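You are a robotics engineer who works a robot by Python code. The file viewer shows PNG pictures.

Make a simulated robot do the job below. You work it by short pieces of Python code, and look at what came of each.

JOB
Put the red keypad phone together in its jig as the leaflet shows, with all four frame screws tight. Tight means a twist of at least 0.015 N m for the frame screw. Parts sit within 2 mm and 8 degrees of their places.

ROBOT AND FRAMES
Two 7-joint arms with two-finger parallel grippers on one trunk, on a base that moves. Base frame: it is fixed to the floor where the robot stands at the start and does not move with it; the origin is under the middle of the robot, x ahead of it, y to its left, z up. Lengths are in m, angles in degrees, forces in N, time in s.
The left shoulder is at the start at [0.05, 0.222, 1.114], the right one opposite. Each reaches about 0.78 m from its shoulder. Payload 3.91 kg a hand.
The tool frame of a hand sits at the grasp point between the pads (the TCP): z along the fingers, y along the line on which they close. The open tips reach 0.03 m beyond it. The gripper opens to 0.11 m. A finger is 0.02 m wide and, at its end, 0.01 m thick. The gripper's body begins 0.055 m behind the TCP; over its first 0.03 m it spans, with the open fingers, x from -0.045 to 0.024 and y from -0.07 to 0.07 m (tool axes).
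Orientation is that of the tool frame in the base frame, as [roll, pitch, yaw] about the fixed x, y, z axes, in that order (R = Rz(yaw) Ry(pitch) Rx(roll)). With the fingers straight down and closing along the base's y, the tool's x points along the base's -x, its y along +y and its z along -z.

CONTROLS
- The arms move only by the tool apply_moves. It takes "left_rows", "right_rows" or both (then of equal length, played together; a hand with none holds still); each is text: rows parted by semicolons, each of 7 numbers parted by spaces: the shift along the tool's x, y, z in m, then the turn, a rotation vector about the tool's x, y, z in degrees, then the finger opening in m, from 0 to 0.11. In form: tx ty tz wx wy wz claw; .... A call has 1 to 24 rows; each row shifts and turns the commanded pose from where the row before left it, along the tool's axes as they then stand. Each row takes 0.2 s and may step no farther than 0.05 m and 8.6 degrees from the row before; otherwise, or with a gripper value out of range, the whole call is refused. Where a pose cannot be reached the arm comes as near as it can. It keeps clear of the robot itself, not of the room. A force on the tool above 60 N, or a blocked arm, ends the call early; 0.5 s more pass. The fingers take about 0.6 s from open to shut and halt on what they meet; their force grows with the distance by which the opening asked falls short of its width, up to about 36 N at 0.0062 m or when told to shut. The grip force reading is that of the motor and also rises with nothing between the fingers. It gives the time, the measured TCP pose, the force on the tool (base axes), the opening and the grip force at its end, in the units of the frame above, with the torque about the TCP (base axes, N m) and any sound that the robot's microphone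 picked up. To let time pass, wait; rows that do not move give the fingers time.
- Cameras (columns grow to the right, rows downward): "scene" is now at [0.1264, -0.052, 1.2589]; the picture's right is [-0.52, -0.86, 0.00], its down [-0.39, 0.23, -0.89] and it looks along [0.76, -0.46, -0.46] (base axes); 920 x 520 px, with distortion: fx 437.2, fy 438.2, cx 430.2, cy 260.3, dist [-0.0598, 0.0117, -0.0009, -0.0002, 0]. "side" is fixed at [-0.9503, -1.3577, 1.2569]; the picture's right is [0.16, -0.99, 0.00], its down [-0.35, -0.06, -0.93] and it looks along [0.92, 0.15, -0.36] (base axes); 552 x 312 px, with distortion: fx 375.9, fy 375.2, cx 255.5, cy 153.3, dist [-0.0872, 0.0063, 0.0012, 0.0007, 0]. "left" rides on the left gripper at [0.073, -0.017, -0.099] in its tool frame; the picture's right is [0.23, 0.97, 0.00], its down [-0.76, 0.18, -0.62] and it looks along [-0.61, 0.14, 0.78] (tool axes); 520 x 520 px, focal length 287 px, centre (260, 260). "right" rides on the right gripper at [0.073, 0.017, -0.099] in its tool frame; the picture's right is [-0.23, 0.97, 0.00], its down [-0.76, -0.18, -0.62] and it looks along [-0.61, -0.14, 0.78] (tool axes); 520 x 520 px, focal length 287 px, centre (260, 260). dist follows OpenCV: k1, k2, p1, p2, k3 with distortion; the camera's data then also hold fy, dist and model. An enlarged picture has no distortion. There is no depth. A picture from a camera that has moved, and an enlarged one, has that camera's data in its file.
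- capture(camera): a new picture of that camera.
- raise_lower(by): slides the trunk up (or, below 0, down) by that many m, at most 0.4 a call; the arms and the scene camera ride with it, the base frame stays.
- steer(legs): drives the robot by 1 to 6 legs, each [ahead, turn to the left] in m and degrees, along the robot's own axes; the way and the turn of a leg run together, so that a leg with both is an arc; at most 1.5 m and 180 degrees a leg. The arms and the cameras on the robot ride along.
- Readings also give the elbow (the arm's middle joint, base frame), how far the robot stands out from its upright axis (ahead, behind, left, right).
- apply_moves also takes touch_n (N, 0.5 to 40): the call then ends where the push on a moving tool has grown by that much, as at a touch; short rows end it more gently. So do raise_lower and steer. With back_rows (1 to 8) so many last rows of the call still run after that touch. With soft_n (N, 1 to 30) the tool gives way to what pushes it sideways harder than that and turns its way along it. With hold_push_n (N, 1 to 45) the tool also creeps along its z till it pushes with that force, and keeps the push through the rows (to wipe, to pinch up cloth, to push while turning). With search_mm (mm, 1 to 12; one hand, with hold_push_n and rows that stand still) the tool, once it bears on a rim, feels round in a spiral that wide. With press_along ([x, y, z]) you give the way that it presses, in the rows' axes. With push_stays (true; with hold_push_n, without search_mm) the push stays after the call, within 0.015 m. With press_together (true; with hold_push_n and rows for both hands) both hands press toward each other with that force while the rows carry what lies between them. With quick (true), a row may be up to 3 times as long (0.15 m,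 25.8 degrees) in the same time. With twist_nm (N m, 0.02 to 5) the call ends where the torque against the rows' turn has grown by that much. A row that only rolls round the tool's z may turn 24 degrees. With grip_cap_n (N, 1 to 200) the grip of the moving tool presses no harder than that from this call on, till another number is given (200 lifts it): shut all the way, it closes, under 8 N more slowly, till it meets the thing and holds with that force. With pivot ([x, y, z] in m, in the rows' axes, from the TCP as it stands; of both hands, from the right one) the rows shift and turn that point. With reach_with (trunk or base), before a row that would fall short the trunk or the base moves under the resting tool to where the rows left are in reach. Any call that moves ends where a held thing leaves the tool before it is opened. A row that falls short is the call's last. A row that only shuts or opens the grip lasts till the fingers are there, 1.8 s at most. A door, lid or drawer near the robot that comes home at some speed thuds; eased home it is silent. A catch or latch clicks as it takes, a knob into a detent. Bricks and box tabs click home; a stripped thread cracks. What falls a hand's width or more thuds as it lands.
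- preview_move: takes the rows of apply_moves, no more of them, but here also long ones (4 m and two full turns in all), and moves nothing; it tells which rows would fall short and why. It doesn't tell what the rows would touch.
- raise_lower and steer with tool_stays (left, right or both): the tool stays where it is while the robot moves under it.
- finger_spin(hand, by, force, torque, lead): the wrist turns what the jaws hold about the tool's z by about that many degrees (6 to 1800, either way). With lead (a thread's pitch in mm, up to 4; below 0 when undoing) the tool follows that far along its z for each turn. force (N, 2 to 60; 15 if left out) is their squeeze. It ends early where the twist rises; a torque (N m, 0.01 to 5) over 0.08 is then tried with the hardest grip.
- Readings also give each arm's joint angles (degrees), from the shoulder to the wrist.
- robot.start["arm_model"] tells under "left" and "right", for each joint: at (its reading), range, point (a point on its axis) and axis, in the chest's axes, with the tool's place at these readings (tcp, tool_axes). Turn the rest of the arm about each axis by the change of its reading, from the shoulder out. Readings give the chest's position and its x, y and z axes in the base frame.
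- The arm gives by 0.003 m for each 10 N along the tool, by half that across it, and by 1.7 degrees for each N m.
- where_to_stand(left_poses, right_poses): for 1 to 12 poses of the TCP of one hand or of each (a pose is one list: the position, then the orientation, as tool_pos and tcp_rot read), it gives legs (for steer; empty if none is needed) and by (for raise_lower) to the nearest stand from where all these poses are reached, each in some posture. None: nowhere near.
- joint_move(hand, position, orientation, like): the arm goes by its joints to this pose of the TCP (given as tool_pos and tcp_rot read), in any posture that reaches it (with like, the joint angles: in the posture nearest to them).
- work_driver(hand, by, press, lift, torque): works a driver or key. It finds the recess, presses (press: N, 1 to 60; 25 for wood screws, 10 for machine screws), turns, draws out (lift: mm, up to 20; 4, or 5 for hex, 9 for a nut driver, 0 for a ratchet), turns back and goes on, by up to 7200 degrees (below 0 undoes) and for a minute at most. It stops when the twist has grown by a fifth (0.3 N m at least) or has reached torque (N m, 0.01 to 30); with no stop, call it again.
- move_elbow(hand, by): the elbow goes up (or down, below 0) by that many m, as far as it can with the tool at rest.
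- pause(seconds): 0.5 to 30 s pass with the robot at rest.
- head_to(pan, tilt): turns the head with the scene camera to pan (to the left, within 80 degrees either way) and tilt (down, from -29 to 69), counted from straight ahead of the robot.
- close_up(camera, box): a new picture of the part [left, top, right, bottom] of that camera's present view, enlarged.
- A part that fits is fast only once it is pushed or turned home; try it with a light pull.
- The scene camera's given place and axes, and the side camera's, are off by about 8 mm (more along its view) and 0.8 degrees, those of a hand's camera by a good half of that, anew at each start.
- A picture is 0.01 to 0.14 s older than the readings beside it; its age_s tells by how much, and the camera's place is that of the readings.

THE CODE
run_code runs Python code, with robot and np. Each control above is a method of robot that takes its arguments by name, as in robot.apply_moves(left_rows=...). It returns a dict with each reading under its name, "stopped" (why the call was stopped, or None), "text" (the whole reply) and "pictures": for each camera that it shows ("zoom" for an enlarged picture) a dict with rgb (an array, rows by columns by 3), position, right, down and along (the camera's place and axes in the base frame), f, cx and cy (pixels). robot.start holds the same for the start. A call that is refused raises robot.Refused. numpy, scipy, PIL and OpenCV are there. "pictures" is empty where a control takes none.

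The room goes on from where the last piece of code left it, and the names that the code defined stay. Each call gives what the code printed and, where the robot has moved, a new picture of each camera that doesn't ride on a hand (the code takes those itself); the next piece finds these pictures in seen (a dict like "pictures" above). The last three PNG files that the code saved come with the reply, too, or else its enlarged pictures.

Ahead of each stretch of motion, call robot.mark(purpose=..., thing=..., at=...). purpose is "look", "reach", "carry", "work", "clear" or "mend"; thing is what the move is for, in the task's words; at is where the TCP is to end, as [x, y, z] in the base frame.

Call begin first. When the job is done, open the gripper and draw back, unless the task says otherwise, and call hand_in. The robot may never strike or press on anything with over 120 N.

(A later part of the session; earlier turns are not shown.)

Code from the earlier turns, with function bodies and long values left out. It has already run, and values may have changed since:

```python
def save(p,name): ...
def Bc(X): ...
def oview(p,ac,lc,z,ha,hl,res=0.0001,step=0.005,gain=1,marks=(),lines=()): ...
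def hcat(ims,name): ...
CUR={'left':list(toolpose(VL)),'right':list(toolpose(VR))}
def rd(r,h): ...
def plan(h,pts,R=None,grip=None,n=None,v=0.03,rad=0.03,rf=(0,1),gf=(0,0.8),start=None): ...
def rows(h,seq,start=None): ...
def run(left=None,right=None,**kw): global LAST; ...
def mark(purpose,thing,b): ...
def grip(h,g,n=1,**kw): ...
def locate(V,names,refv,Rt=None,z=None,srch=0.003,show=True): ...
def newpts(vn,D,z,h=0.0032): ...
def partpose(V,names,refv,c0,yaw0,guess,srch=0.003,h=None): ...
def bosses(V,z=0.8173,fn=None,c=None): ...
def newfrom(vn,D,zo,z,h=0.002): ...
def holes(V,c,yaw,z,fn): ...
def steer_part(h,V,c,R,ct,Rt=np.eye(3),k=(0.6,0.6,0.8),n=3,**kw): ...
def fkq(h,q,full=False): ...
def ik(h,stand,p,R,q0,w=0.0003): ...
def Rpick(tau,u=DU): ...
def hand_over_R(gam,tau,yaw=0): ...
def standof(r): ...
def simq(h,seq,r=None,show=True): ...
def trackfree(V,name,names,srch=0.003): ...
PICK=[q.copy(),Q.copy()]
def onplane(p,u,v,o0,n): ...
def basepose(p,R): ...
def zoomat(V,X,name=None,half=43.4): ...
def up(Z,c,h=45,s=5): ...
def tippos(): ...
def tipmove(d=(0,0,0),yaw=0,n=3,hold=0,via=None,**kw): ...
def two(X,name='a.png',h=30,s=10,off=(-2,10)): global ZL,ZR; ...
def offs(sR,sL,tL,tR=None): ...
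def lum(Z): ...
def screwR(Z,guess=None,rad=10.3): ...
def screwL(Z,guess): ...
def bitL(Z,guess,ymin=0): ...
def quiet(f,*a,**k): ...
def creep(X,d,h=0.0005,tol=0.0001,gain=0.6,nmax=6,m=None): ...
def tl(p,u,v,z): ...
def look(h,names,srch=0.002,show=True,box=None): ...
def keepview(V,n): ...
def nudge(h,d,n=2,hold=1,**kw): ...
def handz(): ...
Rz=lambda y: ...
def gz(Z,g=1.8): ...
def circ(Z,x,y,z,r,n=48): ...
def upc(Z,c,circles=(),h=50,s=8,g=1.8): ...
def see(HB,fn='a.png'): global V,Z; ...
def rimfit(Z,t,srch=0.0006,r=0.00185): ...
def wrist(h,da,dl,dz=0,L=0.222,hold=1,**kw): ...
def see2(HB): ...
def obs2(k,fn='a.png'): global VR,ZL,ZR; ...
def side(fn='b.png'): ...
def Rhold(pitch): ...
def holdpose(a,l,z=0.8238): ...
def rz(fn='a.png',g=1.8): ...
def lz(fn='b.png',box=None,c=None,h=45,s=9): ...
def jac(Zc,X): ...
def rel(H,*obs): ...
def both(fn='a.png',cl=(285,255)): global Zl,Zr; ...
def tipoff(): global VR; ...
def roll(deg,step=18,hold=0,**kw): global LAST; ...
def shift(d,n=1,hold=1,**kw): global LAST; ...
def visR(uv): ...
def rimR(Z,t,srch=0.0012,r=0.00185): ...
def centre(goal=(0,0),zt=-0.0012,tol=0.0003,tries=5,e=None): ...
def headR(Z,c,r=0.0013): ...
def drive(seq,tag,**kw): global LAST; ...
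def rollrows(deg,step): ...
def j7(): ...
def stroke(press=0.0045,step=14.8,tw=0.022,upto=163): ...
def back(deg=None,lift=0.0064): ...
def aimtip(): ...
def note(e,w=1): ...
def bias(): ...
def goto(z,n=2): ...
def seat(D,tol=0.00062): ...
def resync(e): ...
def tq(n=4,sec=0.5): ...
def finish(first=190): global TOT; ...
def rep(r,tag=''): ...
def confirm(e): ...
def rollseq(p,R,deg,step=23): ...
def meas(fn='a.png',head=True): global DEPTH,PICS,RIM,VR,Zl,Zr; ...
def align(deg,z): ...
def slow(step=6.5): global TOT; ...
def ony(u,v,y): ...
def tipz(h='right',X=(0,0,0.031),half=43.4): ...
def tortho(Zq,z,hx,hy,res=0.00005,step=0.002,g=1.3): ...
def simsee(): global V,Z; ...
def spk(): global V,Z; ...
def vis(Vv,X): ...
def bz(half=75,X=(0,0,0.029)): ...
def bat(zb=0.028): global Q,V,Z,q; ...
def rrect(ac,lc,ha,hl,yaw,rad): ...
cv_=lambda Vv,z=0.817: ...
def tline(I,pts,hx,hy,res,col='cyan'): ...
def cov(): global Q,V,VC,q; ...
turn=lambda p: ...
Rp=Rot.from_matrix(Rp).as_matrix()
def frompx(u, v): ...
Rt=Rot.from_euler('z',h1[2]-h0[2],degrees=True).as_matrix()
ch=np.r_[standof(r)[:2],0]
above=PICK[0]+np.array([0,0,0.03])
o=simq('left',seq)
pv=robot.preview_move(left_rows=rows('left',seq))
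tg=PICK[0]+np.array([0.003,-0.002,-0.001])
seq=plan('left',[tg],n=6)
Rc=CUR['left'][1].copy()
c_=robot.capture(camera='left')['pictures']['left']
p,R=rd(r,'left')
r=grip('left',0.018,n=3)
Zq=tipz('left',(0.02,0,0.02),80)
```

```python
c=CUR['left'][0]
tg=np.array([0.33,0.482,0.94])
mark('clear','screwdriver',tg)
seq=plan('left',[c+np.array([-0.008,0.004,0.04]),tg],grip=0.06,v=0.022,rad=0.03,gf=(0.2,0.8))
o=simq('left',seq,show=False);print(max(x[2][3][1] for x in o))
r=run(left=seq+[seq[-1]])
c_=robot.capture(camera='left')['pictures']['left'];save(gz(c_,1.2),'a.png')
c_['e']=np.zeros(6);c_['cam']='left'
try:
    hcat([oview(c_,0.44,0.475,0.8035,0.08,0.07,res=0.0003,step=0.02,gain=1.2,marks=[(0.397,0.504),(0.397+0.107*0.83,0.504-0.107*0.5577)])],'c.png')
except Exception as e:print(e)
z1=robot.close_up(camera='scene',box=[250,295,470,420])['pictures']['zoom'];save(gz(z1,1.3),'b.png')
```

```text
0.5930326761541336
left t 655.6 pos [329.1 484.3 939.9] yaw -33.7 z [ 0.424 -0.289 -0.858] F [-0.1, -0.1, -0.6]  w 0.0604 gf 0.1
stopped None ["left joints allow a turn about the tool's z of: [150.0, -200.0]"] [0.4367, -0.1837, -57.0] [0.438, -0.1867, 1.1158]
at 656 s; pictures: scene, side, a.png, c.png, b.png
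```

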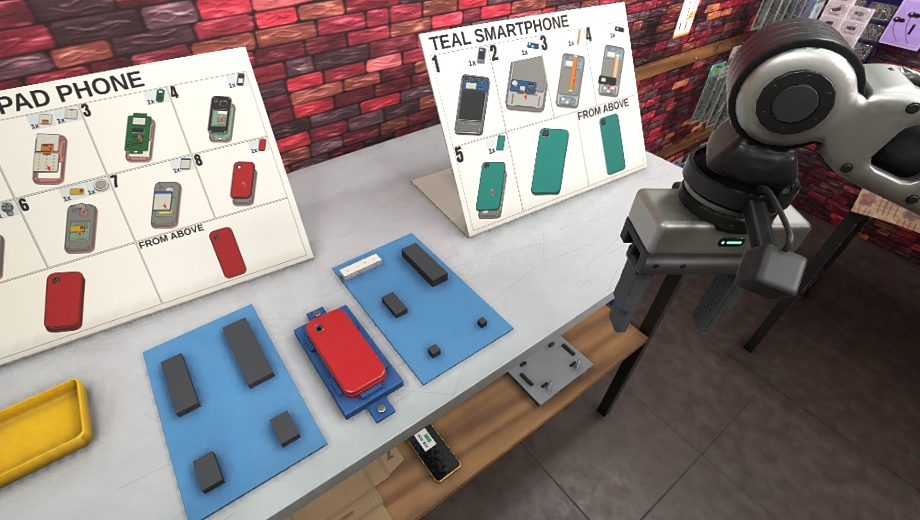

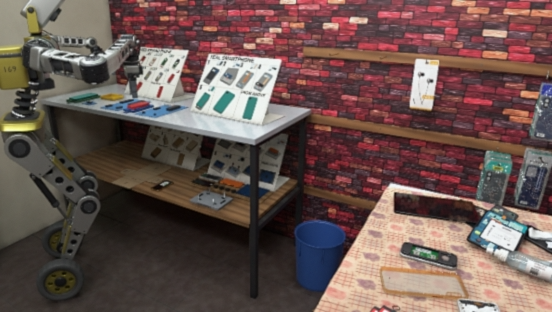

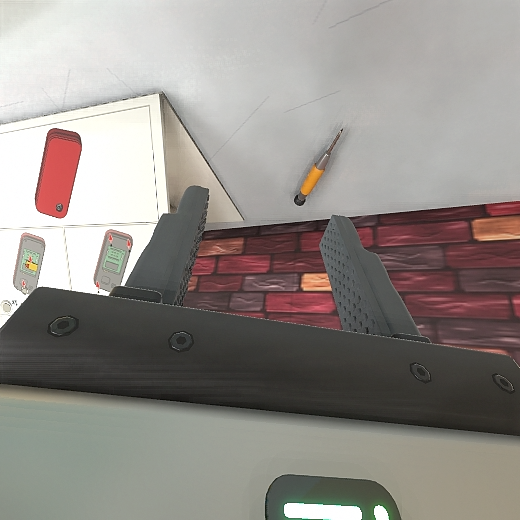

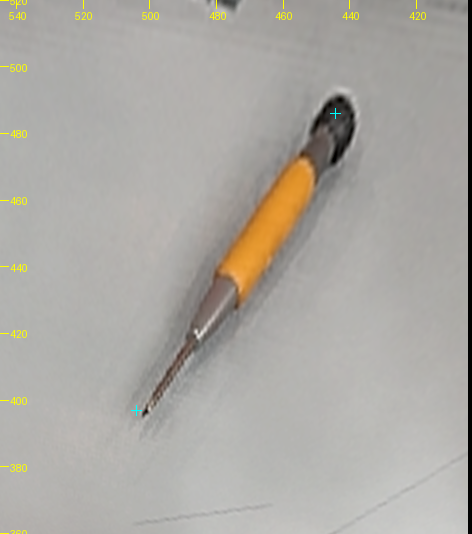

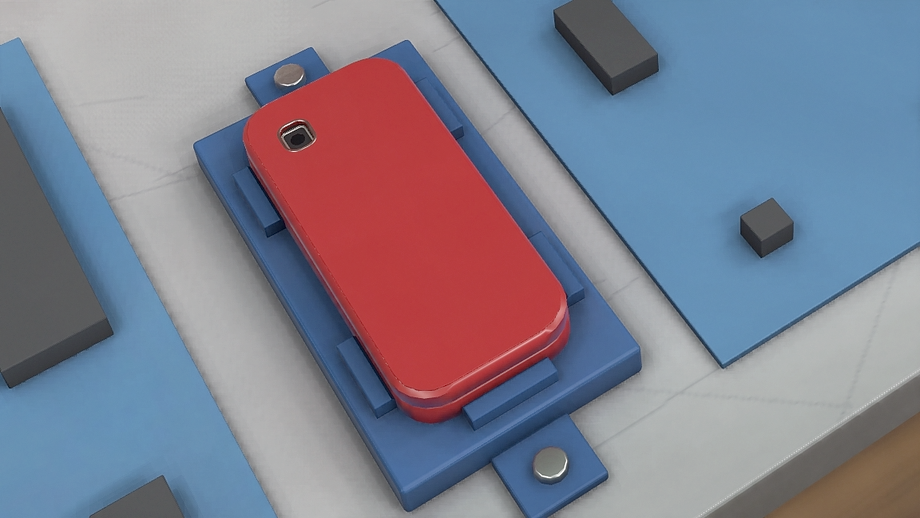

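Request:
hand_in()

```text
Handed in.
```

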